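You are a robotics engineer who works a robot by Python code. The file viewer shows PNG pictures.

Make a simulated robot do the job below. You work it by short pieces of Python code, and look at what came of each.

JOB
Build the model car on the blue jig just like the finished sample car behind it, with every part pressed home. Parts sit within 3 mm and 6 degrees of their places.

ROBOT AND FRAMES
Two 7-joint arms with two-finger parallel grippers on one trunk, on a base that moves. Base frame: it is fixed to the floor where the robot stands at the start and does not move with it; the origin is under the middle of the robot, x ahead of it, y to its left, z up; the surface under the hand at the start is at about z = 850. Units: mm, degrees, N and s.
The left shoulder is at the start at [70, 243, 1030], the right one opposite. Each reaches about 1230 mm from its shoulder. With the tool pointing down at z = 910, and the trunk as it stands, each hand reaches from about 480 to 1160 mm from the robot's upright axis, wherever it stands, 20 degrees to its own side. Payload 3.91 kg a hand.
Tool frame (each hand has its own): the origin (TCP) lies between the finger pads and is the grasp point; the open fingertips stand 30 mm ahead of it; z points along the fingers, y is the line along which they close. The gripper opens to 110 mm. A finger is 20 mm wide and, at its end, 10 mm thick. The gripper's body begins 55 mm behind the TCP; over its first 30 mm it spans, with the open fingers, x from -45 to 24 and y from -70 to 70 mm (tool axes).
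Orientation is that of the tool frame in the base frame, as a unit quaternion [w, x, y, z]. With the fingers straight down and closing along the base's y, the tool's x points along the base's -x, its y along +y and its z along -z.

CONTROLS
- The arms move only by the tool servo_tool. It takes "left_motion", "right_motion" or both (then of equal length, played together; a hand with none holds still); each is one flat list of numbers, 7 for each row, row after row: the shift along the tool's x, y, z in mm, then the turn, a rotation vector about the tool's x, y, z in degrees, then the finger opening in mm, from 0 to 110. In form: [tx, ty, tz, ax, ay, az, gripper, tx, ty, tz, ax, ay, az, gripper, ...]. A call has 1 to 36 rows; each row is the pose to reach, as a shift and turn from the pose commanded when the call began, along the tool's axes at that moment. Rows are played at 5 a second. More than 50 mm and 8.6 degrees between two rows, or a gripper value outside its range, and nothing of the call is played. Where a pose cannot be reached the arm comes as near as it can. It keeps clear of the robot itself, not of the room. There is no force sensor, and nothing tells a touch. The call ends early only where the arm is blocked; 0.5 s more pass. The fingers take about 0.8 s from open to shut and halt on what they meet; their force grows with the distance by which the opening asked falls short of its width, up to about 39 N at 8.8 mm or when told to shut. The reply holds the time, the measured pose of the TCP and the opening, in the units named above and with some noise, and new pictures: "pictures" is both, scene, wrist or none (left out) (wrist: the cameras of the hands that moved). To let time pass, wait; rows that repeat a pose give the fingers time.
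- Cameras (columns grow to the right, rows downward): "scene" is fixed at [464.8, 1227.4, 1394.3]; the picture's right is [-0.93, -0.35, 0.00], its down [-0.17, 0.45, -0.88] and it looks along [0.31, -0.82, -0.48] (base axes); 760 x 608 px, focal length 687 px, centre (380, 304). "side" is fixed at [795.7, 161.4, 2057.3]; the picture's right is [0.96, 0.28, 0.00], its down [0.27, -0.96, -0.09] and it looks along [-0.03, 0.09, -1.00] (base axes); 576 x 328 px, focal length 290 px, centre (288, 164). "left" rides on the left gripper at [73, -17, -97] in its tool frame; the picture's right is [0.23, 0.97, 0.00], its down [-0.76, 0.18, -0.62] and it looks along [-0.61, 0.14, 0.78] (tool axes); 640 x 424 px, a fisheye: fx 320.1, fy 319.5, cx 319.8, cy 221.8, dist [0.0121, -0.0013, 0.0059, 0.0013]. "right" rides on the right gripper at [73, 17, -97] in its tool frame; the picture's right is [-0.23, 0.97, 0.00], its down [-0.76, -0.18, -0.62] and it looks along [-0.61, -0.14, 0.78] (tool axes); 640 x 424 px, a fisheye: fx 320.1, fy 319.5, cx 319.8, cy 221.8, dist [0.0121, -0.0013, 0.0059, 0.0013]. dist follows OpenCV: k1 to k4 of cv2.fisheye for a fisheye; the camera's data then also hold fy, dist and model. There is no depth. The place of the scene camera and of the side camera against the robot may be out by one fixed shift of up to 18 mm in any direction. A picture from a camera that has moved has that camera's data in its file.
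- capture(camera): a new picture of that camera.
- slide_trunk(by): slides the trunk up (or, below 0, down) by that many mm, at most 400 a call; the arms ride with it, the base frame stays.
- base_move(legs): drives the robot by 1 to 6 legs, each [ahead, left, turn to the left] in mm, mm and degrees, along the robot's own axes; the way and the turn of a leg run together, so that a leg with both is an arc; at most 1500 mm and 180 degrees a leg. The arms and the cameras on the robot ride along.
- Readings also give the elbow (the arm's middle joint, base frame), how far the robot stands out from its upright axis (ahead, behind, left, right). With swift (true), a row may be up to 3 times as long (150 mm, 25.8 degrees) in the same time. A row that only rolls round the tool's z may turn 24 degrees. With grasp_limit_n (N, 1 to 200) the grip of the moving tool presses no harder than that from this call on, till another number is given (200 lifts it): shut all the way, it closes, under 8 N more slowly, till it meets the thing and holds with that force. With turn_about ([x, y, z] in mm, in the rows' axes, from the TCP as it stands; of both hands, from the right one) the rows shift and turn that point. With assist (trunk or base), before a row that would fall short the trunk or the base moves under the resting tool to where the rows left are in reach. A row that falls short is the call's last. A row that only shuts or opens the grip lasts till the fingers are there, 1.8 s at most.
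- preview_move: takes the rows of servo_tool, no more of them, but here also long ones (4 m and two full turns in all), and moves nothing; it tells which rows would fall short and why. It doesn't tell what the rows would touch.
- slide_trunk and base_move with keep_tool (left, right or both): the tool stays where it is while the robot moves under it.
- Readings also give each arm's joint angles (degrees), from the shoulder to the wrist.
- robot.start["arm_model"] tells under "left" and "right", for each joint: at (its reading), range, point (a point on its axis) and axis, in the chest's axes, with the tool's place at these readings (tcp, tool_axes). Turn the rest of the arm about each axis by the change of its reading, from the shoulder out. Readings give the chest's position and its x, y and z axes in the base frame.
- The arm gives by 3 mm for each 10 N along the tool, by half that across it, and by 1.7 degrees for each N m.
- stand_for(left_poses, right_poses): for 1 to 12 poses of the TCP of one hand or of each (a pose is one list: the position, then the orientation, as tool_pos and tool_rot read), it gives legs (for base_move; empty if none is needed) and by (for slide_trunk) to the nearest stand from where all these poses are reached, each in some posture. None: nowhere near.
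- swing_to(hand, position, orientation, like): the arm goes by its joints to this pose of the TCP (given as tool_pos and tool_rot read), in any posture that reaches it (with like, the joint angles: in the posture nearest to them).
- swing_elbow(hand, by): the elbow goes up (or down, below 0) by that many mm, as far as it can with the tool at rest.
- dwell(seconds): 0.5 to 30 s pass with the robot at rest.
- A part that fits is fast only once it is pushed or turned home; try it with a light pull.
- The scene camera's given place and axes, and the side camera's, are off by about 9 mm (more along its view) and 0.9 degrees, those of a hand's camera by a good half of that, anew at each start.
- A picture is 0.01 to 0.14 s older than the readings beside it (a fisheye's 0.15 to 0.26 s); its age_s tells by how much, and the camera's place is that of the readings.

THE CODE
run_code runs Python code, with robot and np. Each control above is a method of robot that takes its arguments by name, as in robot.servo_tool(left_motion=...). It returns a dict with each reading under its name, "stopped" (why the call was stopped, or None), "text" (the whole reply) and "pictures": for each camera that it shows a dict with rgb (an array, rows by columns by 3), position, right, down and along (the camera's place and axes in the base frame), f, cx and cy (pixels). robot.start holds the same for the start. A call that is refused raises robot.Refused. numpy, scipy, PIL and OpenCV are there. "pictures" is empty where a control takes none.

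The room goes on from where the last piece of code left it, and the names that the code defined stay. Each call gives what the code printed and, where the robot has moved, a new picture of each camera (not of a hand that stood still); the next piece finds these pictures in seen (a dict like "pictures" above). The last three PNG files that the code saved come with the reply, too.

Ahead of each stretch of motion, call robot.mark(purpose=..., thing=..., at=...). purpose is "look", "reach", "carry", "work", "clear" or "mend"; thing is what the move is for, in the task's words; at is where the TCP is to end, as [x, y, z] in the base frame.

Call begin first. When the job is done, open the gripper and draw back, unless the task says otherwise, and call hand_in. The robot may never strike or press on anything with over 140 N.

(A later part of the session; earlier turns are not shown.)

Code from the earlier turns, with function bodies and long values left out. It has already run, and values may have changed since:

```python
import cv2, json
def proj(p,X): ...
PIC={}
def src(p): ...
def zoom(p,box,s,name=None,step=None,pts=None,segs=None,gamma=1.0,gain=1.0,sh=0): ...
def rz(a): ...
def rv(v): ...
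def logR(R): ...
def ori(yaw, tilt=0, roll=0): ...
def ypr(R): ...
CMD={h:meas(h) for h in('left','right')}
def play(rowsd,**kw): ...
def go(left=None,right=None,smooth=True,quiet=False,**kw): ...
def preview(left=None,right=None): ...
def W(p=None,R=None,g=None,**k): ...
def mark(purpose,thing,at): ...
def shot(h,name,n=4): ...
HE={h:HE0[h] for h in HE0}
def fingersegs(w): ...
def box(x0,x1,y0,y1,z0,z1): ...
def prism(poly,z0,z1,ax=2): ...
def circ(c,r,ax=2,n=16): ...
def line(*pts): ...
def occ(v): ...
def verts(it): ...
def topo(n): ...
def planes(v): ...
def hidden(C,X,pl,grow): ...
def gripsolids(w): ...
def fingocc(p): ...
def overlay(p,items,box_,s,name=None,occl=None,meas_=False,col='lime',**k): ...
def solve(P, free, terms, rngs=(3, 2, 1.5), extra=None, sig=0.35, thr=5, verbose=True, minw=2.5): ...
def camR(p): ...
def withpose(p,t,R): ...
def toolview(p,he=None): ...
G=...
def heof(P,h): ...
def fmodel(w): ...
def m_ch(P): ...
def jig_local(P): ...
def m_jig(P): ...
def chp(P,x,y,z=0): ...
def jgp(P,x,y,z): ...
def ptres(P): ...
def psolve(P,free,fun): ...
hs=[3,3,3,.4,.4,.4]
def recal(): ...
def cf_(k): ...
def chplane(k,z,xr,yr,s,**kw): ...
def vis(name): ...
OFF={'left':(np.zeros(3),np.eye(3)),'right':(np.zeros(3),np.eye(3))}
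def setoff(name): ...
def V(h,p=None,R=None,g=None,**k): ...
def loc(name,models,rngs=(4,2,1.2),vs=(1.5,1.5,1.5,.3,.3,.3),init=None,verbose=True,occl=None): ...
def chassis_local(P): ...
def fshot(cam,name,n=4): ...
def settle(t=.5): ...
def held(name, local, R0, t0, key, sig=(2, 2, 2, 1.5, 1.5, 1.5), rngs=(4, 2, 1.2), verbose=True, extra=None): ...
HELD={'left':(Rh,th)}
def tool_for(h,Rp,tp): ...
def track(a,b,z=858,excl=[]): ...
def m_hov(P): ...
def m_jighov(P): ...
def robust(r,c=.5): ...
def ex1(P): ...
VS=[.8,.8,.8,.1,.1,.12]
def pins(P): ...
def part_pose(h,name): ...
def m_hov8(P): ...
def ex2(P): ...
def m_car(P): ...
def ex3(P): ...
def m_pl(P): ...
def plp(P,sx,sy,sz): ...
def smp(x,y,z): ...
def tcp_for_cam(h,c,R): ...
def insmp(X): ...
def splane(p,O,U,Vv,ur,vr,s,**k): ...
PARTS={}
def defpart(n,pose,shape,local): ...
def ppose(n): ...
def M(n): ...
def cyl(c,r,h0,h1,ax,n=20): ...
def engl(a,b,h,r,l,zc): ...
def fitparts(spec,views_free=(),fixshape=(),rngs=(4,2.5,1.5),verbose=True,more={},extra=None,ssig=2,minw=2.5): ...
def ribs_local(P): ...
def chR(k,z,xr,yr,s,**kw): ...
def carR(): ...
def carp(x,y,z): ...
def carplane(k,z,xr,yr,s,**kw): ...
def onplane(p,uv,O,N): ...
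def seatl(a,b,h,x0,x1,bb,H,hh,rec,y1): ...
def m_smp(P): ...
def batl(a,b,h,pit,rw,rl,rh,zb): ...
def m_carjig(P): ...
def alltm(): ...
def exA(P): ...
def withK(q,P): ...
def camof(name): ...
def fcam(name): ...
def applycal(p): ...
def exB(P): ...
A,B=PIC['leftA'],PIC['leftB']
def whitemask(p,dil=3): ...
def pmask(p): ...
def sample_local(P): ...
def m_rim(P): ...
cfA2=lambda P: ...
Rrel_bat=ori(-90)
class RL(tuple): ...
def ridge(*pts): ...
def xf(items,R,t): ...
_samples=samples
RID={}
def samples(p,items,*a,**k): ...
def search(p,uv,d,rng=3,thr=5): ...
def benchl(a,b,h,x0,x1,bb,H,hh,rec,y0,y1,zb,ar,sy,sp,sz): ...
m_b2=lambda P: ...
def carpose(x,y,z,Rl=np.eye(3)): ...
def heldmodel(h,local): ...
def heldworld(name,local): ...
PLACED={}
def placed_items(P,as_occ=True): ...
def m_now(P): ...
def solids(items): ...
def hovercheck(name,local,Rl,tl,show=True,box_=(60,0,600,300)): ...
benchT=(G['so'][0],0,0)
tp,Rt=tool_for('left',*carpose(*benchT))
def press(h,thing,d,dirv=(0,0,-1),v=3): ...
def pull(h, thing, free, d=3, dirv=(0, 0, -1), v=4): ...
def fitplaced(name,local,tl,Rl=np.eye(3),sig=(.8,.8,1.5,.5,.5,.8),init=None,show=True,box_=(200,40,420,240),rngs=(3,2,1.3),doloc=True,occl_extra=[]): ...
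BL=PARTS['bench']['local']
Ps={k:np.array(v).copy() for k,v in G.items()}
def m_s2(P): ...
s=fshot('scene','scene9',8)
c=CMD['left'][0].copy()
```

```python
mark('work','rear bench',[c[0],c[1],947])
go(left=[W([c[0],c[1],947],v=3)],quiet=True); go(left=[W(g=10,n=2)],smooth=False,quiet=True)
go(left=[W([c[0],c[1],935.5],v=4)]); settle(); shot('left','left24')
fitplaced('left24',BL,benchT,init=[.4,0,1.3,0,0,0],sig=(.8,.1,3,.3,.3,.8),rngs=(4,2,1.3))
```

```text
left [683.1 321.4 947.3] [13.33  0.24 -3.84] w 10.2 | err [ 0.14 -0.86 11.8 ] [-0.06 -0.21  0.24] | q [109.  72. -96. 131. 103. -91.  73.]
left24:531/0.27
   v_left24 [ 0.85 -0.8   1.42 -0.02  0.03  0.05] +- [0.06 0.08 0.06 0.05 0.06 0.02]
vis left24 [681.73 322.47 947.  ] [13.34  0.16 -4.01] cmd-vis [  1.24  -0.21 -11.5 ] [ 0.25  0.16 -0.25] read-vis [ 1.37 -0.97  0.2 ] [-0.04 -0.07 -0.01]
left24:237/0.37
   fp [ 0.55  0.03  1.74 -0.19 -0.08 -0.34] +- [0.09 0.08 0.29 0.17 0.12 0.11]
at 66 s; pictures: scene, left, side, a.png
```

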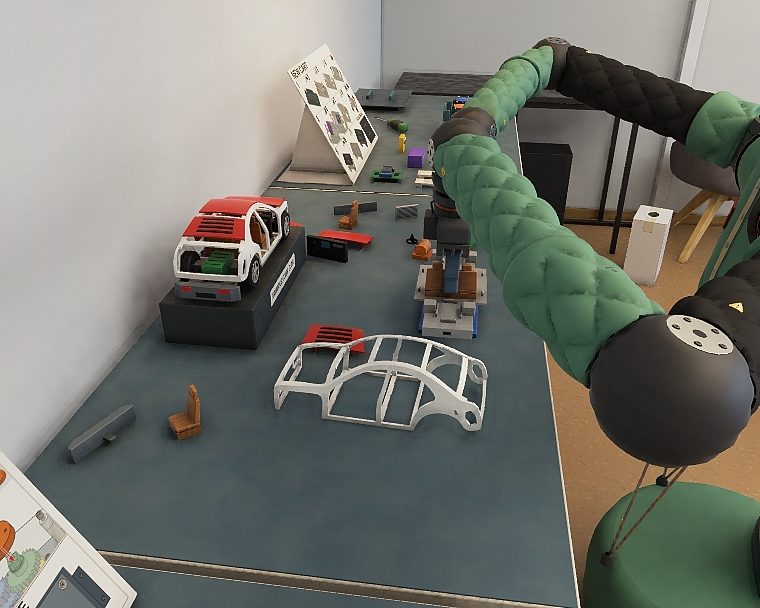

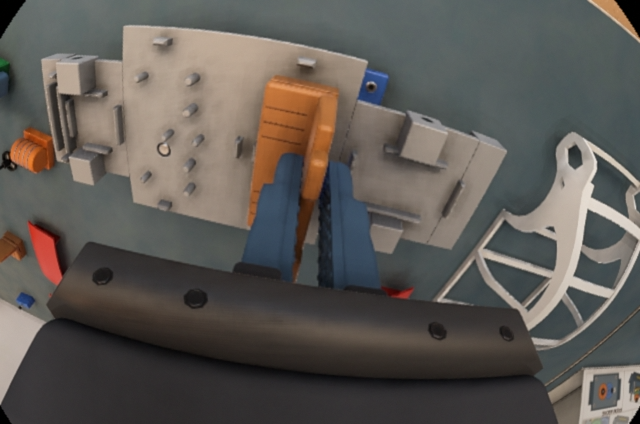

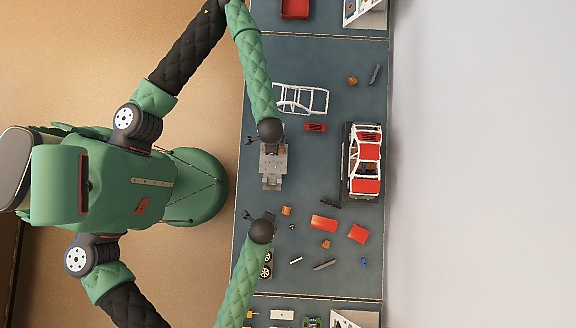

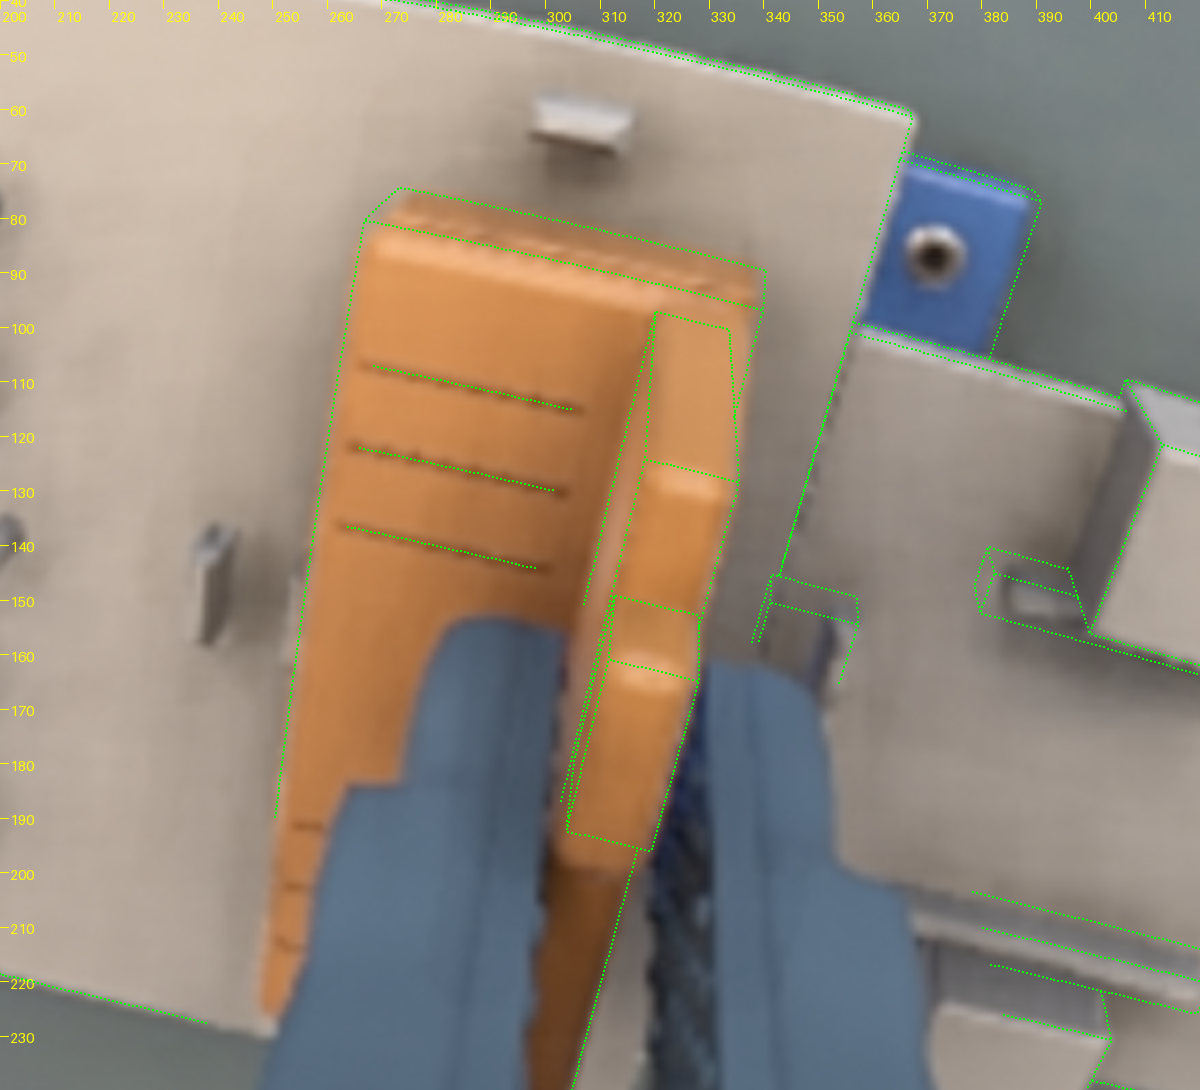

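```python
PLACED['bench']=(BL,rz(-.3),(benchT[0]+.5,0,1.5))
sv=PLACED.pop('bench')
for k,z in(('left23',5.5),('left14',17),('left18',2),('left21',1.6)): fitplaced(k,BL,benchT,init=[0,0,z,0,-2.5 if k!='left21' else 0,0],sig=(2,.3,30,.3,4,.8),doloc=False,show=False,rngs=(2.5,1.5))
PLACED['bench']=sv
loc('right9',[m_carjig,m_pl,M('eng')],vs=(1,1,1,.1,.1,.12))
G['bat2']=G['bat'].copy(); m_bt2=lambda P:xf(PARTS['bat']['local'](P),rz(P['bat2'][2]),np.r_[P['bat2'][:2],P['tz']])
solve(G,{'bat2':3},[('9',cf_('right9'),m_bt2,True)])
t,R=vis('right9'); HELD['right']=(R.T@rz(G['bat2'][2]),R.T@(np.r_[G['bat2'][:2],G['tz']]-t)); print(HELD['right'][1],logR(HELD['right'][0]@Rrel_bat),G['bat_s'])
overlay(PIC['right9'],m_bt2(G),(220,120,420,260),6,'a.png',gamma=.7)
```

```text
left23:239/0.40
   fp [ 0.38 -0.27  6.1  -0.26 -2.6  -0.05] +- [0.11 0.13 0.38 0.16 0.15 0.15]
left14:214/0.48
   fp [ 0.83 -0.29 15.92 -0.3  -3.89  0.2 ] +- [0.12 0.13 0.42 0.17 0.21 0.14]
left18:244/0.44
   fp [ 0.54 -0.32  1.72 -0.25 -2.29 -0.1 ] +- [0.11 0.13 0.39 0.17 0.15 0.13]
left21:244/0.37
   fp [ 0.58 -0.09  1.45 -0.27 -0.21 -0.31] +- [0.1  0.13 0.38 0.18 0.14 0.11]
right9:137/0.15 right9:0/0.00 right9:57/0.16
   v_right9 [-3.05 -0.09  0.19 -0.04  0.06 -0.01] +- [0.19 0.17 0.2  0.09 0.08 0.08]
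vis right9 [743.04  12.97 888.57] [-6.37 -0.09 -0.27] cmd-vis [ 0.93  0.08 -1.17] [0.24 0.02 0.21] read-vis [ 0.36 -0.87  0.13] [ 0.03 -0.11  0.06]
9:274/0.60
   bat2 [745.18  12.42  84.14] +- [0.04 0.04 0.15]
[-2.25 -0.12 39.17] [-0.27 -0.09 -0.51] [27.82 16.32 22.28 11.92  2.57 12.76  3.4  -0.26]
at 66 s; pictures: a.png
```

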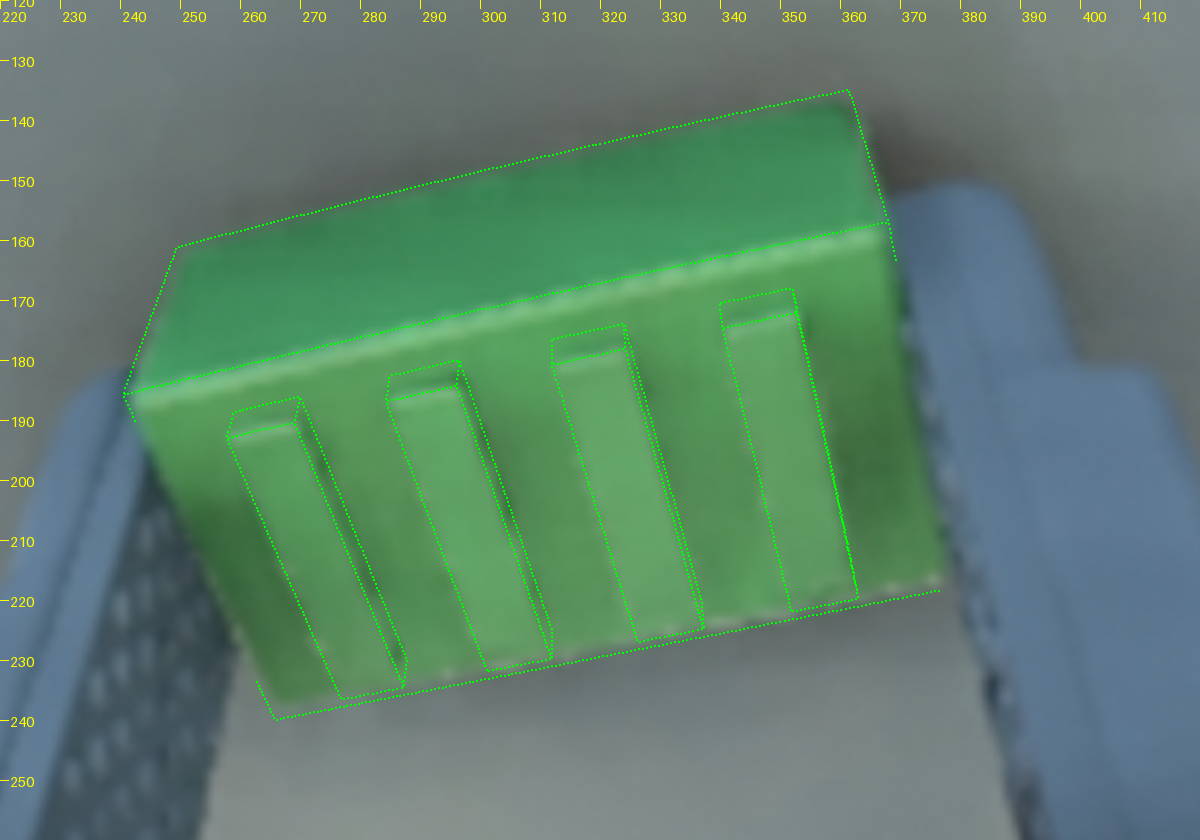

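```python
def sil(v): return ('S',v)
_s2=_samples
def samples(p,items,*a,**k):
    its=[it[1] if isinstance(it,tuple) and it[0]=='S' else it for it in items]
    I,J,T,K,uv,d=_s2(p,its,*a,**dict(k,minw=0)) if False else _s2(p,its,*a,**k)
    Sx=[i for i,it in enumerate(items) if isinstance(it,tuple) and it[0]=='S']
    if Sx:
        keep=~np.isin(K,Sx); o=_s2(p,[it if i in Sx else (occ(verts(it)) if not(isinstance(it,tuple) and it[0]=='L') else it) for i,it in enumerate(its)],*a,**dict(k,minw=0))
        off=np.cumsum([0]+[len(verts(it)) for it in items]); good=set()
        for i in Sx:
            v=items[i][1]; N,Dd=planes(v); fr=N@p['position']>Dd
            good|={(off[i]+a_,off[i]+b_) for a_,b_,f1,f2 in topo(len(v)//2)[1] if fr[f1]!=fr[f2]}
        k2=np.array([(a_,b_) in good for a_,b_ in zip(o[0],o[1])],bool)
        I,J,T,K,uv,d=[np.concatenate([x[keep],y[k2]]) for x,y in zip((I,J,T,K,uv,d),o)]
    RID['r']=np.array([isinstance(items[int(i)],RL) for i in K],bool); return I,J,T,K,uv,d
def rrect(x0,x1,y0,y1,r,n=2):
    pts=[]
    for cx,cy,a0 in((x1-r,y0+r,-90),(x1-r,y1-r,0),(x0+r,y1-r,90),(x0+r,y0+r,180)):
        pts+=[(cx+r*np.cos(np.radians(a0+90*i/n)),cy+r*np.sin(np.radians(a0+90*i/n))) for i in range(n+1)]
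    return pts
def batl(a,b,h,pit,rw,rl,rh,zb):
    return [sil(prism(rrect(-b,b,zb,h,1.5),-a,a,0))]+[line(*[((i-1.5)*pit+sx*rw,sy*rl,h+rh) for sx,sy in((-1,-1),(1,-1),(1,1),(-1,1),(-1,-1))]) for i in range(4)]
defpart('bat',[744.5,12.5,84],[27.4,16,24.3,11.92,2.55,12.6,1.3,-1.3],batl)
G['whl']=np.array([752.8,-143,13.3,30.3,882.5,17.2])
def wheelc(P):
    x,y,a,pt,z,r=P['whl']; return [rz(a)@np.array([i*pt,j*pt,0])+[x,y,z] for i in(-1,1) for j in(-1,1)]
def m_whl(P): return [circ(c,P['whl'][5],2,24) for c in wheelc(P)]
for k in('right7','right8','right9'): G['v_'+k]=np.array([0,0,0,0,0,0.])
G['v_right9'][0]=-2; G['v_right8'][0]=-2
solve(G,{'whl':[3,3,2,.5,3,.5]},[(k,cf_(k),m_whl,True) for k in('right3','right7')],rngs=(4,2),verbose=False)
T=[('bat'+k,cf_(k),M('bat'),True) for k in('right3','right7','right8')]+[('bat9',cf_('right9'),m_bt2,True)]+[('eng'+k,cf_(k),M('eng'),True) for k in('right3','right7','right8','right9','left9','left14')]
T+=[('wh'+k,cf_(k),m_whl,True) for k in('right3','right7','right8','right9','right0')]+[('car'+k,cf_(k),m_carjig,True) for k in('right7','right8','right9')]
solve(G,{'bat':3,'bat2':3,'bat_s':[1,1,1,.3,.3,1,.3,.5],'eng':2,'eng_s':1,'whl':[3,3,2,.5,3,.5],'v_right7':(VS,0),'v_right8':([1.5,1,1,.1,.1,.12],0),'v_right9':([1.5,1,1,.1,.1,.12],0)},T,rngs=(4,2.5,1.3)); recal()
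for k in('right7','right8','right9'): setoff(k)
t,R=vis('right9'); HELD['right']=(R.T@rz(G['bat2'][2]),R.T@(np.r_[G['bat2'][:2],G['tz']]-t)); print(HELD['right'][1],logR(HELD['right'][0]@Rrel_bat))
overlay(PIC['right9'],m_bt2(G)+m_whl(G)+M('eng')(G)+m_carjig(G),(0,0,640,330),2.4,'a.png',gamma=.7)
```

```text
batright3:160/0.53 batright7:227/0.34 batright8:292/0.29 bat9:248/0.27 engright3:20/0.98 engright7:37/0.25 engright8:39/0.21 engright9:56/0.24 engleft9:74/0.48 engleft14:65/0.45 whright3:65/0.41 whright7:123/0.22 whright8:94/0.24 whright9:97/0.22 whright0:5/0.54 carright7:148/0.30 carright8:127/0.22 carright9:128/0.22
   bat [746.8   14.28  84.07] +- [0.18 0.07 0.12]
   bat2 [746.51  14.1   83.97] +- [0.2  0.18 0.15]
   bat_s [27.57 15.62 22.71 11.85  2.54 12.81  2.35 -2.6 ] +- [0.07 0.1  0.34 0.03 0.02 0.06 0.13 0.36]
   eng [804.03  87.68  91.36] +- [0.22 0.12 0.36]
   eng_s [17.05 15.57  7.51 11.67 15.98 17.35] +- [0.16 0.23 0.12 0.18 0.14 0.21]
   whl [ 755.89 -142.56   13.39   30.81  879.28   17.26] +- [0.16 0.28 0.09 0.06 0.35 0.05]
   v_right7 [ 0.67  1.39 -1.19 -0.18  0.08  0.3 ] +- [0.13 0.1  0.11 0.05 0.07 0.04]
   v_right8 [-0.93  1.95 -1.47 -0.01  0.18  0.22] +- [0.1  0.08 0.11 0.05 0.07 0.05]
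   v_right9 [-1.2   1.45 -0.83 -0.12  0.18  0.2 ] +- [0.12 0.17 0.13 0.06 0.07 0.05]
vis right7 [747.4   13.01 935.17] [-3.95 -0.03 -0.04] cmd-vis [-1.4  -1.01 -0.17] [ 0.04 -0.04 -0.05] read-vis [-1.7  -2.81  1.03] [ 0.03 -0.15 -0.07]
vis right8 [745.52  14.89 886.53] [-5.66 -0.01 -0.13] cmd-vis [-1.41 -1.21 -0.35] [-0.01  0.05 -0.32] read-vis [ 0.08 -1.49  1.27] [ 0.01 -0.24 -0.07]
vis right9 [744.88  14.51 887.54] [-6.15 -0.2  -0.37] cmd-vis [-0.92 -1.46 -0.15] [ 0.33 -0.1  -0.  ] read-vis [-1.48 -2.41  1.16] [ 0.11 -0.23 -0.15]
[-1.8   0.01 38.14] [-0.37 -0.2  -0.13]
at 66 s; pictures: a.png
```

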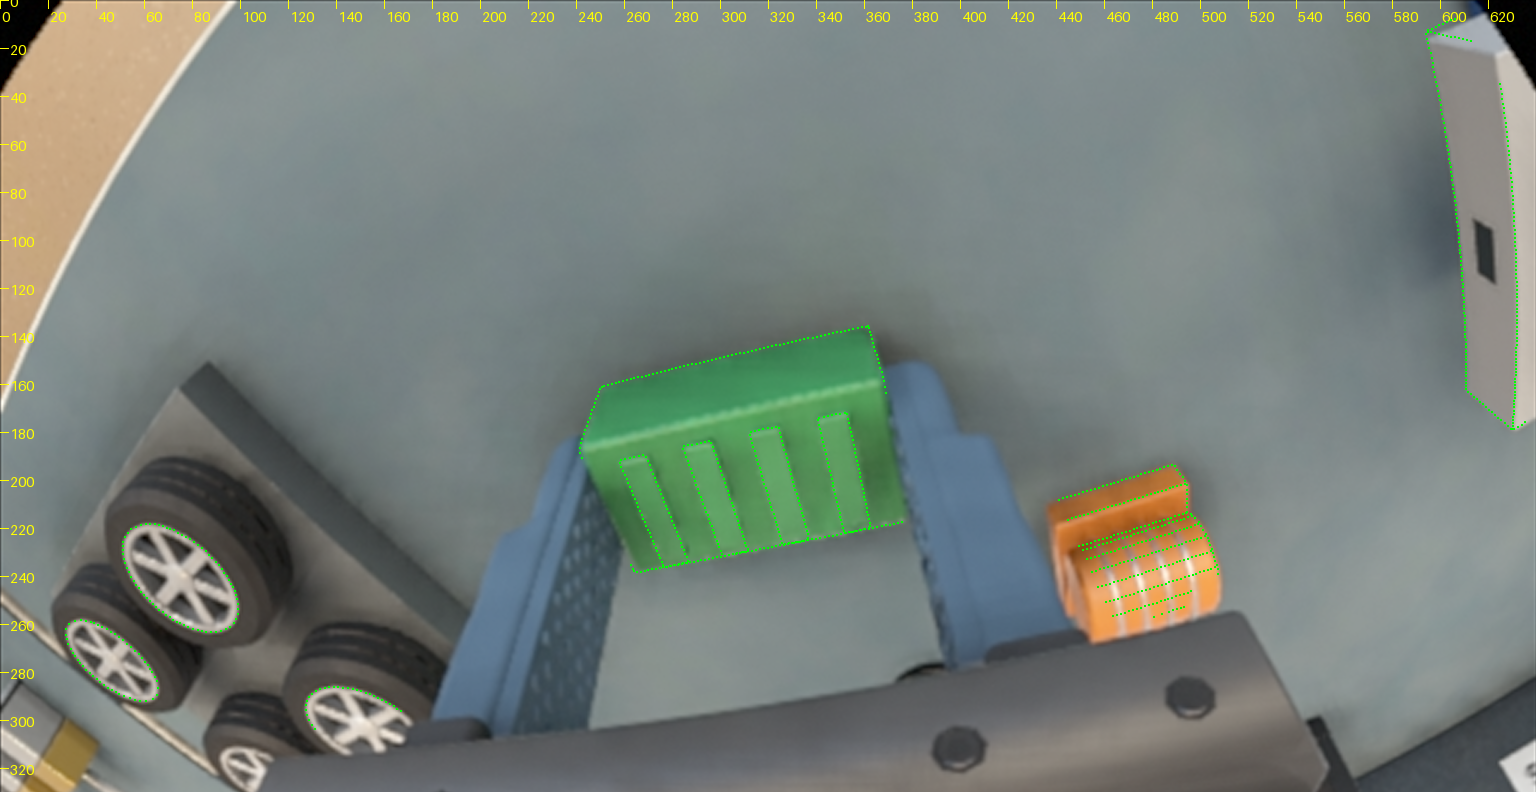

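```python
BATL=PARTS['bat']['local']; batT=(-97.2,0,1.4)
OFF['right']=(np.array([-.3,-.3,-1.]),np.eye(3)); OFF['left']=(np.array([0.6,0,-1.2]),np.eye(3))
tp,Rt=tool_for('right',*carpose(batT[0],0,batT[2]+12,np.eye(3) if False else rz(180))); print(tp,ypr(Rt))
Ra,ta_=ppose('seatA'); ga=ta_+Ra@[-11.5,0,0]; Rg_a=Ra@ori(-90); print(ga,ypr(Rg_a))
mark('clear','rear bench',[700,350,1030])
pl,Rl_=CMD['left']; pr,Rr=CMD['right']
wl=[W(pl+[0,0,25],g=16,v=13),W(pl+[0,0,80],g=22,v=28),W([790,480,1040],ori(-10)),V('left',[ga[0],ga[1]-15,1010],ori(-34)),V('left',[ga[0],ga[1],965],Rg_a,22,v=22)]
wr=[W(pr,n=2),W(pr+[0,0,40],v=18),W([742,50,1005],v=30),W([728,130,1014],ori(0),v=30),V('right',[tp[0],tp[1]-12,1014],Rt,v=36),V('right',tp+[0,0,25],Rt,v=22),V('right',tp,Rt,v=12)]
preview(wl,wr)
mark('carry','battery',tp-[0,0,12])
go(left=wl,right=wr); settle(); shot('left','left25'); shot('right','right10'); fshot('scene','scene10')
hovercheck('right10',BATL,rz(180),batT,box_=(0,0,640,320))
overlay(PIC['scene10'],m_now(G)+heldworld('right10',BATL),(405,255,495,345),9,'b.png',gamma=.75)
overlay(PIC['left25'],M('seatA')(G),None,800,'c.png',gamma=.75)
```

```text
[670.11 366.85 951.72] [13.67 -0.17 -0.39]
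[911.72 680.81 849.39] [-37.63  -0.     0.  ]
left every row is in reach
right right hand would fall short: row 15, 16, 17, 18, 19, 20, 21, 22, 23 (row 15: the arm would meet the other arm; short by 36.0 mm and 2.0 degrees; the last pose is in reach with the trunk moved by -300.0 mm; with assist the robot looks for a place from which the rows are in reach)
left [912.3 682.5 967.8] [-37.45   0.07   0.15] w 22.5 | err [-0.02  1.69  4.  ] [ 0.07 -0.15  0.18] | q [107.  70. -98.  81.  94. -98. -26.]
right [667.5 365.8 954.3] [13.55 -0.04 -0.34] w 54.8 | err [-2.31 -0.75  3.58] [ 0.08 -0.12 -0.12] | q [106.  -7. -91.  93. -75.  86. -94.]
right10:251/0.47
   v_right10 [-0.86 -1.6   1.87 -0.23  0.28 -0.15] +- [0.34 0.1  0.19 0.08 0.11 0.09]
vis right10 [667.26 365.14 954.51] [13.27 -0.57 -0.52] cmd-vis [ 2.55  1.41 -3.79] [ 0.22 -0.35  0.4 ] read-vis [ 0.24  0.76 -0.31] [ 0.29 -0.36  0.28]
part off target (car axes) [ 1.08 -3.44 14.78] rot [-0.39 -0.13 -0.4 ]
at 71 s; pictures: scene, right, left, side, a.png, b.png, c.png
```

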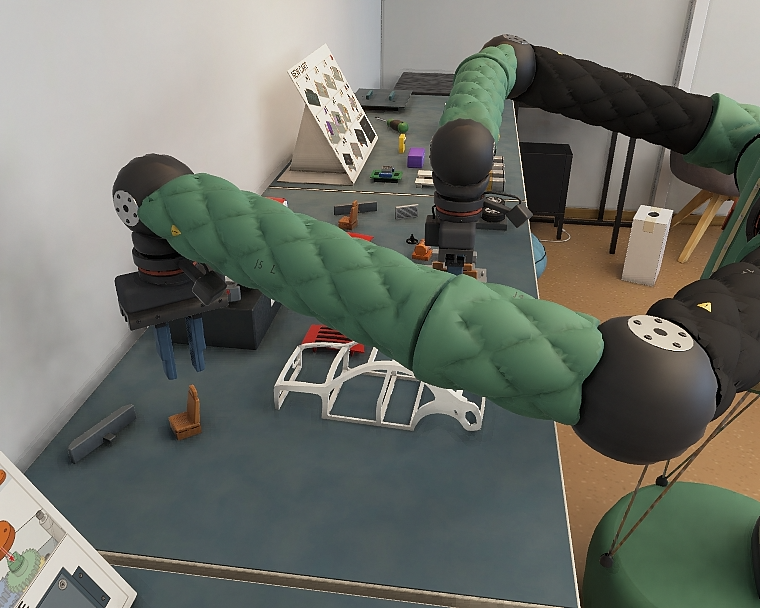

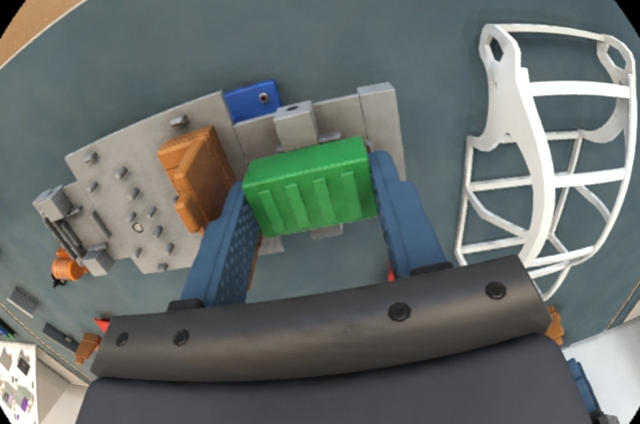

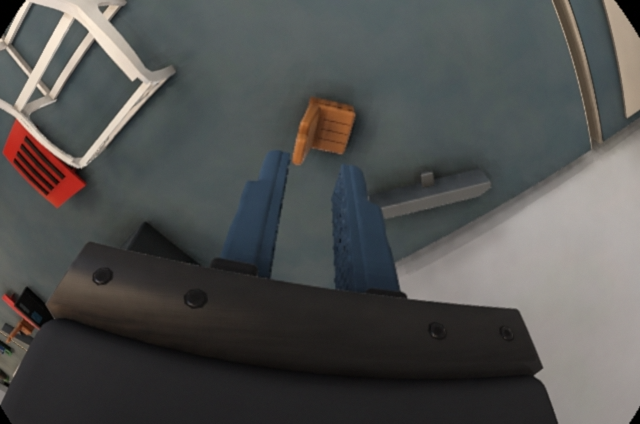

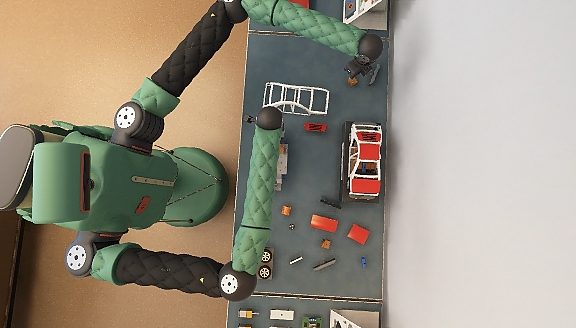

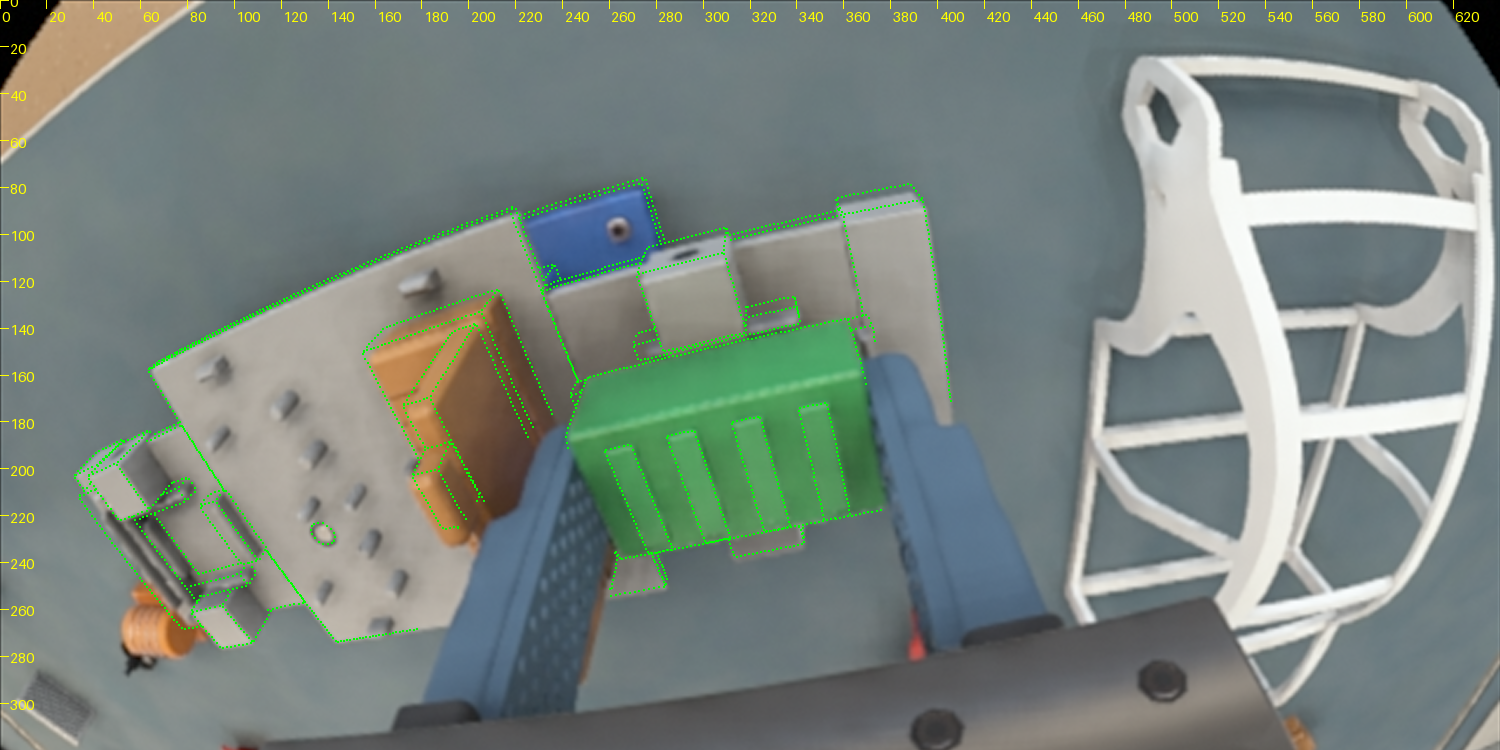

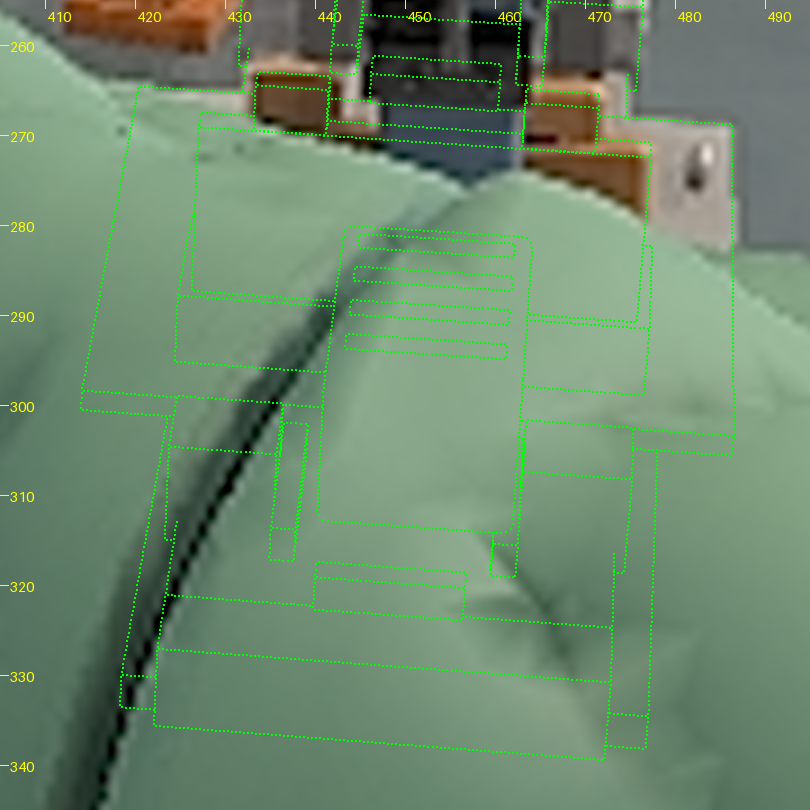

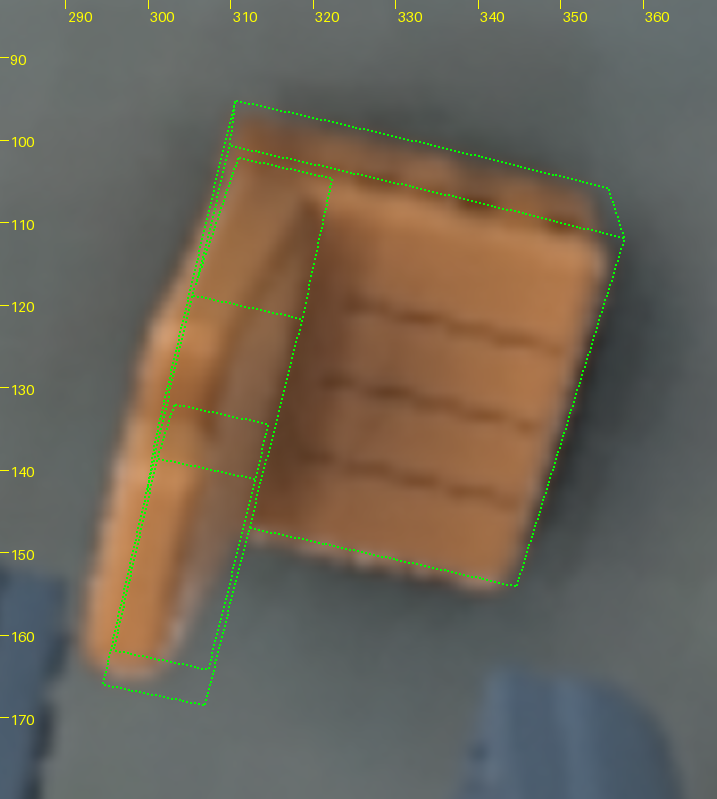

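```python
oc10=solids(heldworld('right10',BATL))
loc('right10',[m_now],occl=oc10,vs=(3,3,3,.6,.6,.6),rngs=(6,5,4,3,2,1.2))
def recal_hand(h,views,extra_terms=[],more={},rngs=(2.5,1.5)):
    T=list(extra_terms); fr={'D_'+h:(hs,0),'N_'+h:(1.,0)}; fr.update(more)
    for k,(mods,oc) in views.items():
        T+=[(k,cf_(k),m,fingocc(PIC[k])+oc) for m in mods]; G.setdefault('v_'+k,np.zeros(6)); fr['v_'+k]=(VS,0)
    solve(G,fr,T,rngs); recal(); print(HE[h][0])
RV={'right0':([m_pl,m_whl],[]),'right1':([m_pl],[]),'right3':([m_jig,M('bat'),M('eng'),m_whl],[]),'right6':([m_carjig],[]),'right7':([m_carjig,M('bat'),M('eng'),m_whl],[]),'right8':([m_carjig,M('bat'),M('eng'),m_whl],[]),'right9':([m_carjig,m_bt2,M('eng'),m_whl],[]),'right10':([m_now],oc10)}
FT=[('f'+k,fcam(k),fmodel(PIC[k]['w']),False) for k in('right0','right3','right7','right8')]
recal_hand('right',RV,FT+[('e'+k,cf_(k),M('eng'),True) for k in('left9','left14')],{'bat':3,'bat2':3,'bat_s':([1,1,1,.3,.3,1,.3,.5],[27.6,15.8,24.3,11.9,2.55,12.8,1.3,-1.3]),'eng':2,'eng_s':1,'whl':[3,3,2,.5,3,.5]})
t,R=vis('right9'); HELD['right']=(R.T@rz(G['bat2'][2]),R.T@(np.r_[G['bat2'][:2],G['tz']]-t)); print(HELD['right'][1],logR(HELD['right'][0]@Rrel_bat))
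hovercheck('right10',BATL,rz(180),batT,box_=(0,0,480,320))
```

```text
right10:351/0.44
   v_right10 [-1.98 -1.72  1.96 -0.43  0.57  0.21] +- [0.12 0.1  0.17 0.07 0.11 0.03]
vis right10 [666.13 365.01 954.59] [13.63 -0.9  -0.65] cmd-vis [ 3.68  1.54 -3.87] [ 0.42 -0.65  0.04] read-vis [ 1.37  0.89 -0.39] [ 0.49 -0.65 -0.08]
fright0:182/0.56 fright3:180/0.36 fright7:162/0.43 fright8:166/0.71 eleft9:75/0.32 eleft14:66/0.31 right0:74/0.24 right0:5/0.35 right1:126/0.18 right3:300/0.27 right3:163/0.40 right3:25/0.32 right3:65/0.14 right6:327/0.25 right7:165/0.18 right7:227/0.31 right7:39/0.24 right7:125/0.21 right8:136/0.15 right8:294/0.28 right8:39/0.09 right8:96/0.23 right9:138/0.15 right9:269/0.30 right9:56/0.15 right9:99/0.21 right10:362/0.50
   D_right [ 3.47 -1.19 -4.09  0.19 -0.18 -0.73] +- [0.33 0.36 0.32 0.05 0.04 0.04]
   N_right [ 0.47 -0.3   0.69] +- [0.32 0.31 0.34]
   bat [744.88  12.76  83.89] +- [0.18 0.14 0.12]
   bat2 [744.68  12.53  83.86] +- [0.2  0.18 0.15]
   bat_s [27.56 15.61 24.02 11.85  2.54 12.77  2.37 -1.32] +- [0.07 0.08 0.3  0.03 0.02 0.06 0.13 0.34]
   eng [804.02  87.14  91.77] +- [0.16 0.12 0.33]
   eng_s [16.93 16.05  7.36 11.44 15.77 16.85] +- [0.14 0.17 0.11 0.14 0.12 0.21]
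   whl [ 753.44 -143.9    13.25   30.73  880.79   17.24] +- [0.29 0.48 0.1  0.09 0.39 0.06]
   v_right0 [ 2.25  0.47  1.67  0.23 -0.21 -0.39] +- [0.6  0.66 0.69 0.07 0.09 0.07]
   v_right1 [-0.37  0.82  0.53  0.07  0.03  0.07] +- [0.62 0.65 0.68 0.07 0.08 0.08]
   v_right3 [-0.3  -0.4  -0.37 -0.06 -0.01  0.02] +- [0.38 0.34 0.37 0.06 0.08 0.04]
   v_right6 [ 0.42  0.23 -0.57 -0.14 -0.01  0.17] +- [0.39 0.36 0.47 0.08 0.08 0.06]
   v_right7 [ 0.94  0.03 -0.5  -0.09 -0.02  0.12] +- [0.31 0.31 0.31 0.05 0.07 0.05]
   v_right8 [-0.86  0.52 -0.98 -0.   -0.    0.1 ] +- [0.31 0.31 0.31 0.05 0.07 0.05]
   v_right9 [-1.1  -0.04 -0.31 -0.1  -0.02  0.1 ] +- [0.31 0.32 0.32 0.06 0.07 0.06]
   v_right10 [-0.46 -1.11  1.17 -0.17  0.07  0.23] +- [0.32 0.31 0.35 0.06 0.08 0.05]
[ 77.07  21.07 -98.76]
[-1.28 -0.07 39.51] [-0.32 -0.01 -0.12]
right10:336/0.42
   v_right10 [-0.46 -1.05  1.08 -0.22  0.09  0.25] +- [0.11 0.09 0.16 0.06 0.09 0.03]
vis right10 [666.23 365.1  954.57] [13.67 -0.38 -0.56] cmd-vis [ 3.58  1.44 -3.85] [ 0.21 -0.16 -0.  ] read-vis [ 1.27  0.8  -0.37] [ 0.28 -0.17 -0.12]
part off target (car axes) [ 0.97 -4.85 13.48] rot [-0.41 -0.22 -0.  ]
at 71 s; pictures: a.png
```

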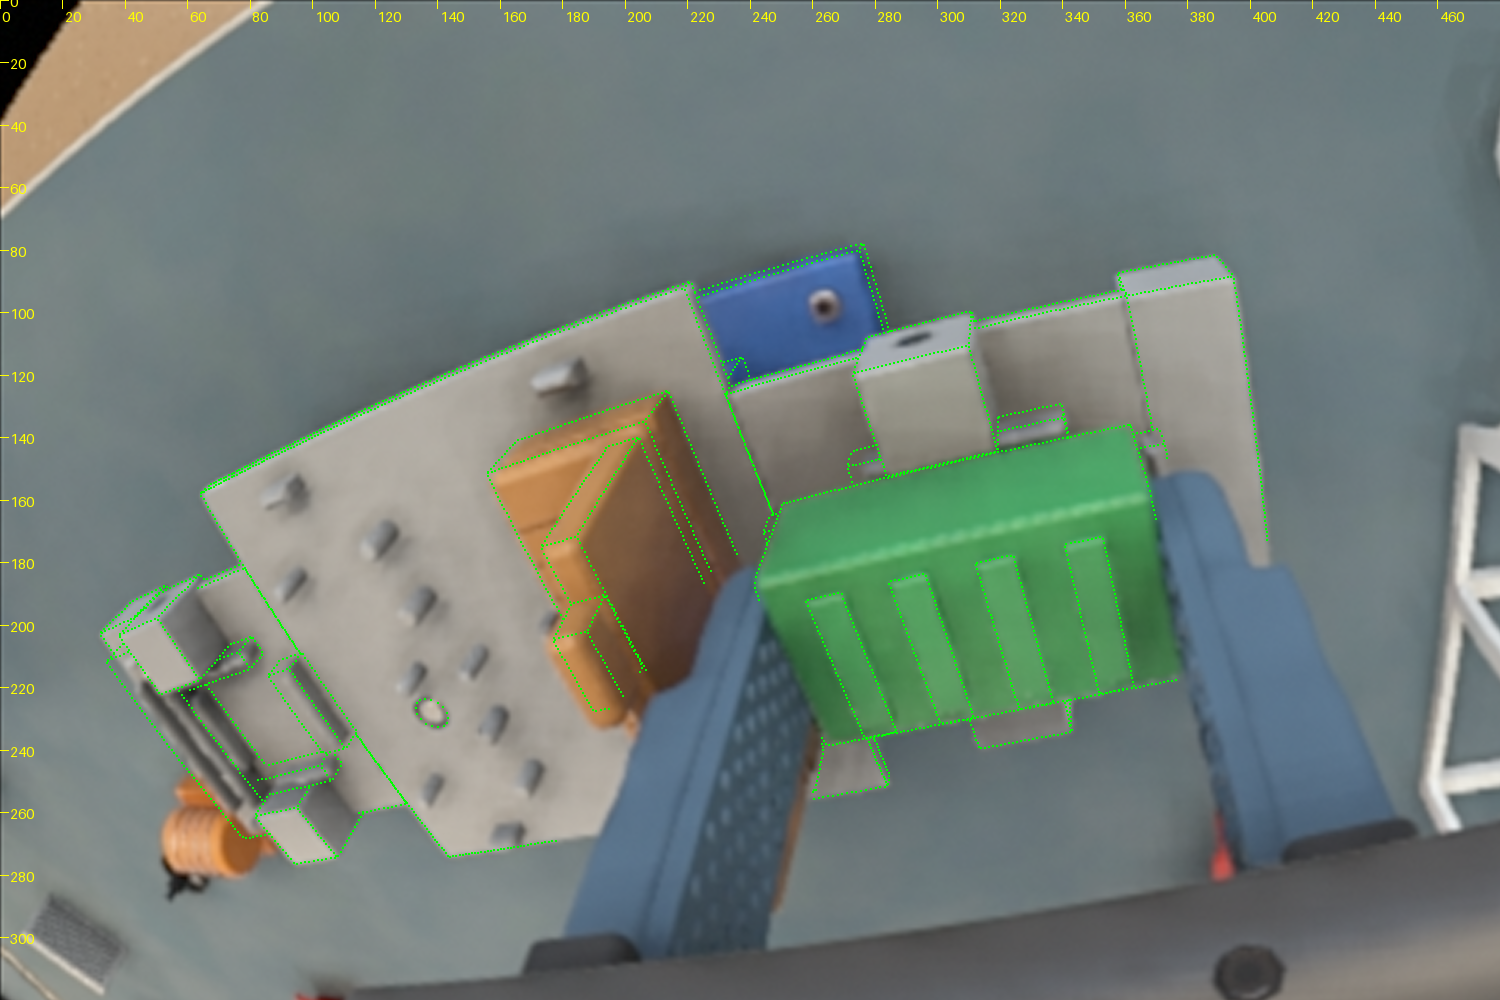

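```python
mark('carry','battery',tp-[0,0,12])
c,Rc_=CMD['right']
go(right=[W(c+[0,0,5],v=5),W(c+carR()@[-.8,4.3,5],v=4)]); settle(); shot('right','right11')
G['v_right11']=np.zeros(6); loc('right11',[m_now],occl=solids(heldworld('right11',BATL)),vs=(3,3,3,.6,.6,.6),rngs=(6,5,4,3,2,1.2))
hovercheck('right11',BATL,rz(180),batT,box_=(0,0,480,320))
```

```text
right [673.9 367.  957.1] [13.55  0.06 -0.47] w 54.8 | err [ 0.11 -1.35  1.38] [-0.02 -0.25 -0.12] | q [106.  -7. -91.  93. -75.  87. -94.]
right11:281/0.49
   v_right11 [ 0.16 -0.72  0.1  -0.03  0.71 -0.5 ] +- [0.15 0.12 0.24 0.09 0.12 0.04]
vis right11 [673.84 367.07 957.7 ] [13.   -0.82 -0.36] cmd-vis [-0.04  1.28 -1.98] [ 0.12 -0.63  0.67] read-vis [ 0.56 -0.27 -0.3 ] [ 0.1  -0.88  0.56]
right11:284/0.58
   v_right11 [-0.2  -0.71 -0.03 -0.    0.31 -0.52] +- [0.14 0.1  0.21 0.08 0.1  0.04]
vis right11 [673.47 367.09 957.57] [12.98 -0.42 -0.43] cmd-vis [ 0.33  1.26 -1.85] [ 0.1  -0.23  0.69] read-vis [ 0.93 -0.29 -0.17] [ 0.08 -0.48  0.57]
part off target (car axes) [ 0.7   2.62 16.48] rot [-0.45 -0.09 -0.69]
at 73 s; pictures: scene, right, side, a.png
```

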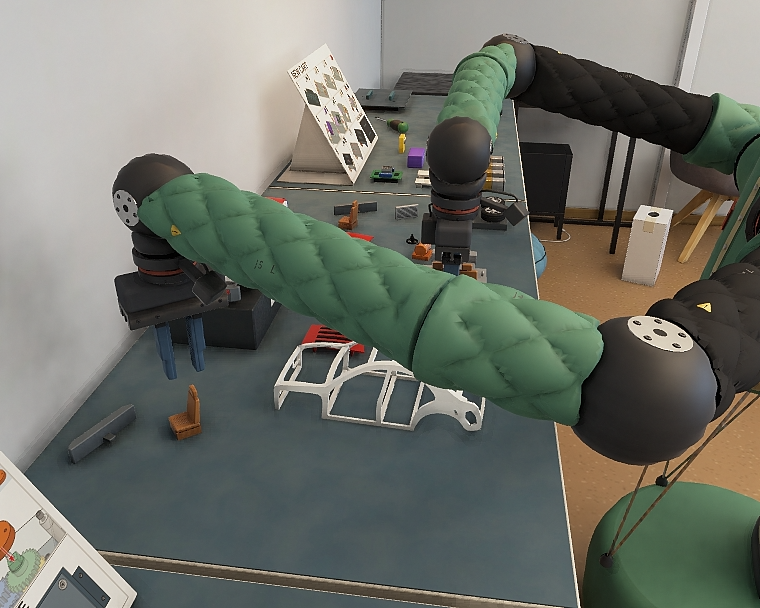

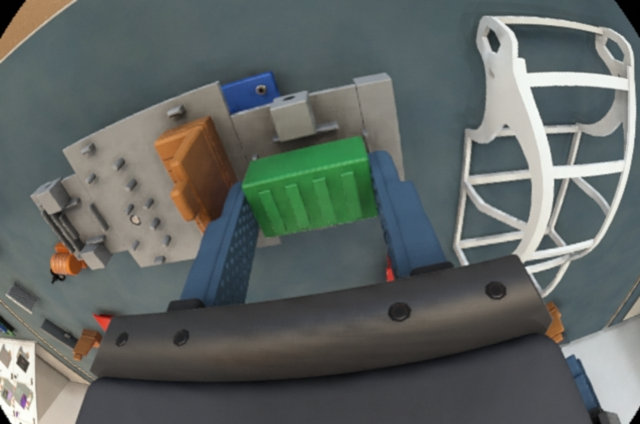

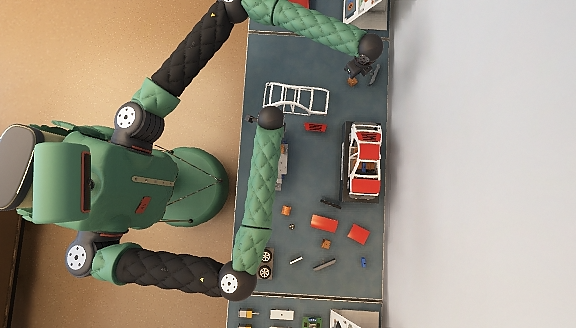

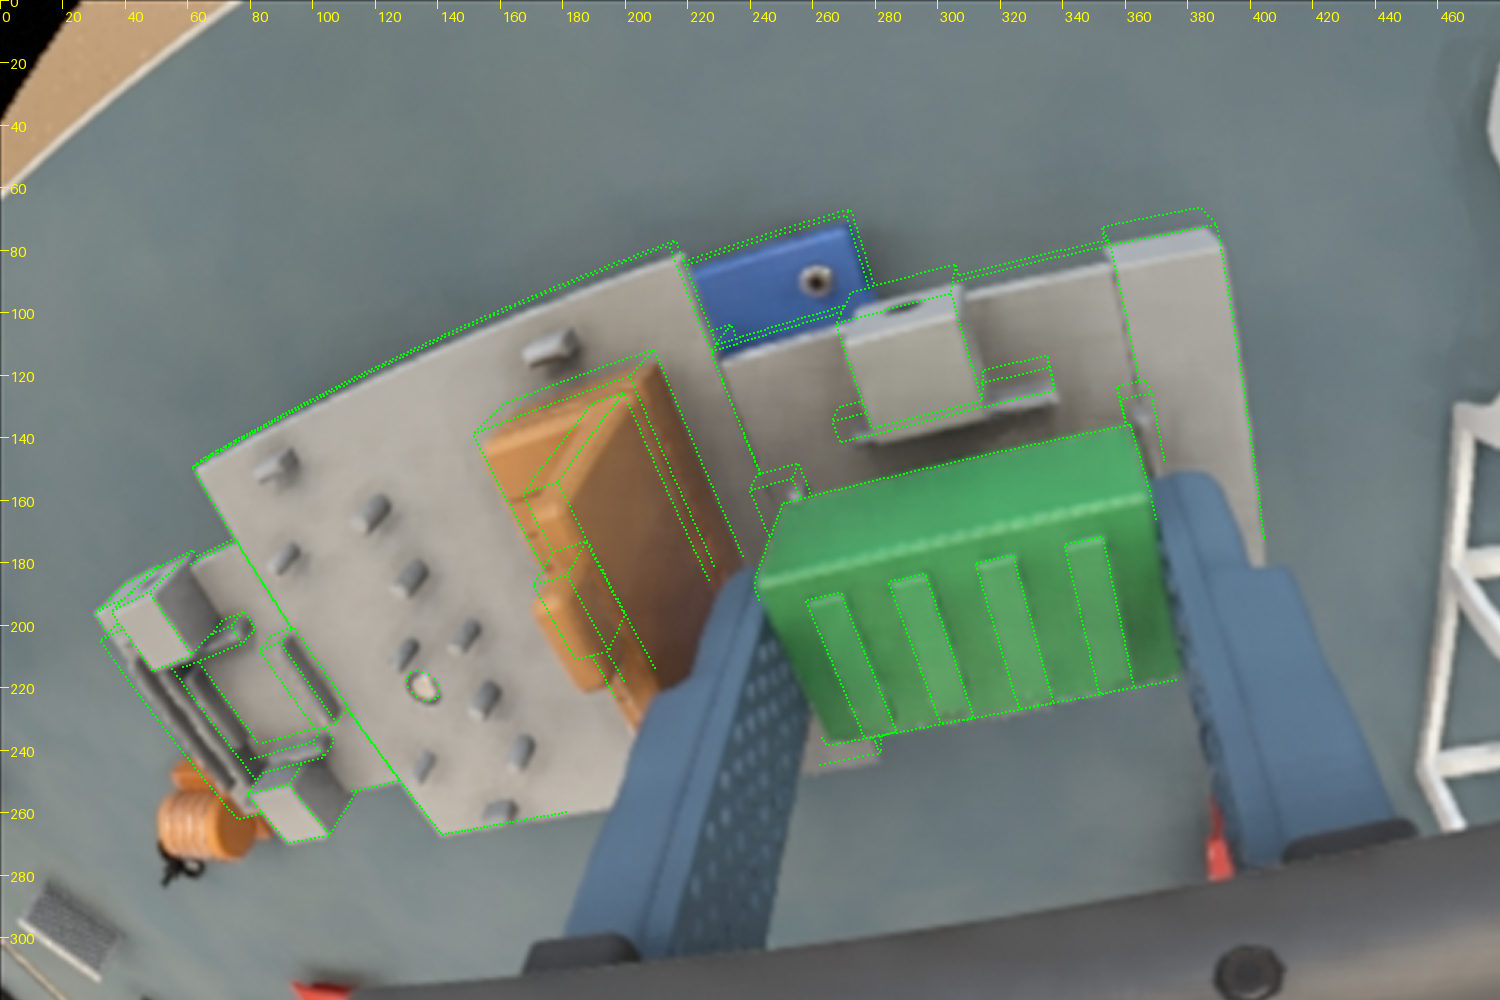

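```python
def gradmaps(p,sig=.8):
    a=cv2.GaussianBlur(src(p),(0,0),sig); return cv2.Sobel(a,cv2.CV_32F,1,0,ksize=3)/8,cv2.Sobel(a,cv2.CV_32F,0,1,ksize=3)/8
def coarse(p,items,occl,rng=(5,5,4),step=1.,yaws=(0,),ctr=None,top_=1):
    # best shift of the model (world) for the picture
    I,J,T,K,uv,d=samples(p,items,occl,sp=3); keep=~RID['r']; I,J,T,d=I[keep].astype(int),J[keep].astype(int),T[keep],d[keep]
    Vv=np.vstack([verts(i) for i in items]); X=Vv[I]+(Vv[J]-Vv[I])*T[:,None]; n=np.c_[-d[:,1],d[:,0]]; gx,gy=gradmaps(p); ctr=X.mean(0) if ctr is None else ctr
    g=np.array(np.meshgrid(*[np.arange(-r,r+.01,step) for r in rng])).reshape(3,-1).T; out=[]
    for a in yaws:
        Xa=(X-ctr)@rz(a).T+ctr
        q=(proj(p,(Xa[None]+g[:,None]).reshape(-1,3)).reshape(len(g),len(X),2)-.5).astype(np.float32)
        e=np.linalg.norm(cv2.remap(gx,q[...,0],q[...,1],cv2.INTER_LINEAR)*n[None,:,0:1]+cv2.remap(gy,q[...,0],q[...,1],cv2.INTER_LINEAR)*n[None,:,1:2],axis=2)
        sc=np.sqrt(np.minimum(e,45)).mean(1)-0.004*(g**2).sum(1); k=sc.argmax(); out.append((sc[k],g[k],a))
    return max(out,key=lambda o:o[0])
def loc(name,models,rngs=(2.5,1.5,1.2),vs=(2,2,2,.2,.2,.25),init=None,verbose=True,occl=None,search_=True):
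    G['v_'+name]=np.array(init if init is not None else np.zeros(6),float); applycal(PIC[name]); p=PIC[name]
    cf=cf_(name); oc=fingocc(p)+(occl or [])
    if search_:
        sc,g,a=coarse(p,sum([m(G) for m in models],[]),oc,yaws=(-.3,0,.3),ctr=p['tp']); G['v_'+name]+=np.r_[-g,0,0,-a]
        old=p['position'].copy(); applycal(p); oc=fingocc(p)+[v+(p['position']-old) for v in(occl or [])]
    solve(G,{'v_'+name:(vs,0)},[(name,cf,m,oc) for m in models],rngs,verbose=verbose); applycal(p); setoff(name)
for k in('right10','right11'):
    G['v_'+k]=np.zeros(6); applycal(PIC[k]); hovercheck(k,BATL,rz(180),batT,box_=(0,0,480,320))
```

```text
right10:336/0.43
   v_right10 [-0.46 -1.06  1.09 -0.21  0.09  0.25] +- [0.11 0.09 0.16 0.06 0.09 0.03]
vis right10 [666.24 365.09 954.57] [13.67 -0.39 -0.55] cmd-vis [ 3.57  1.45 -3.86] [ 0.21 -0.17 -0.  ] read-vis [ 1.26  0.81 -0.37] [ 0.27 -0.17 -0.12]
part off target (car axes) [ 0.98 -4.85 13.49] rot [-0.41 -0.21 -0.01]
right11:335/0.35
   v_right11 [-3.06 -0.87 -0.61 -0.2   0.02  0.19] +- [0.1  0.08 0.16 0.06 0.08 0.03]
vis right11 [670.6  366.92 956.98] [13.69 -0.19 -0.69] cmd-vis [ 3.2   1.43 -1.26] [ 0.29  0.06 -0.02] read-vis [ 3.8  -0.12  0.42] [ 0.27 -0.19 -0.13]
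part off target (car axes) [ 0.34 -0.04 15.9 ] rot [-0.21 -0.35  0.01]
at 73 s; pictures: a.png
```

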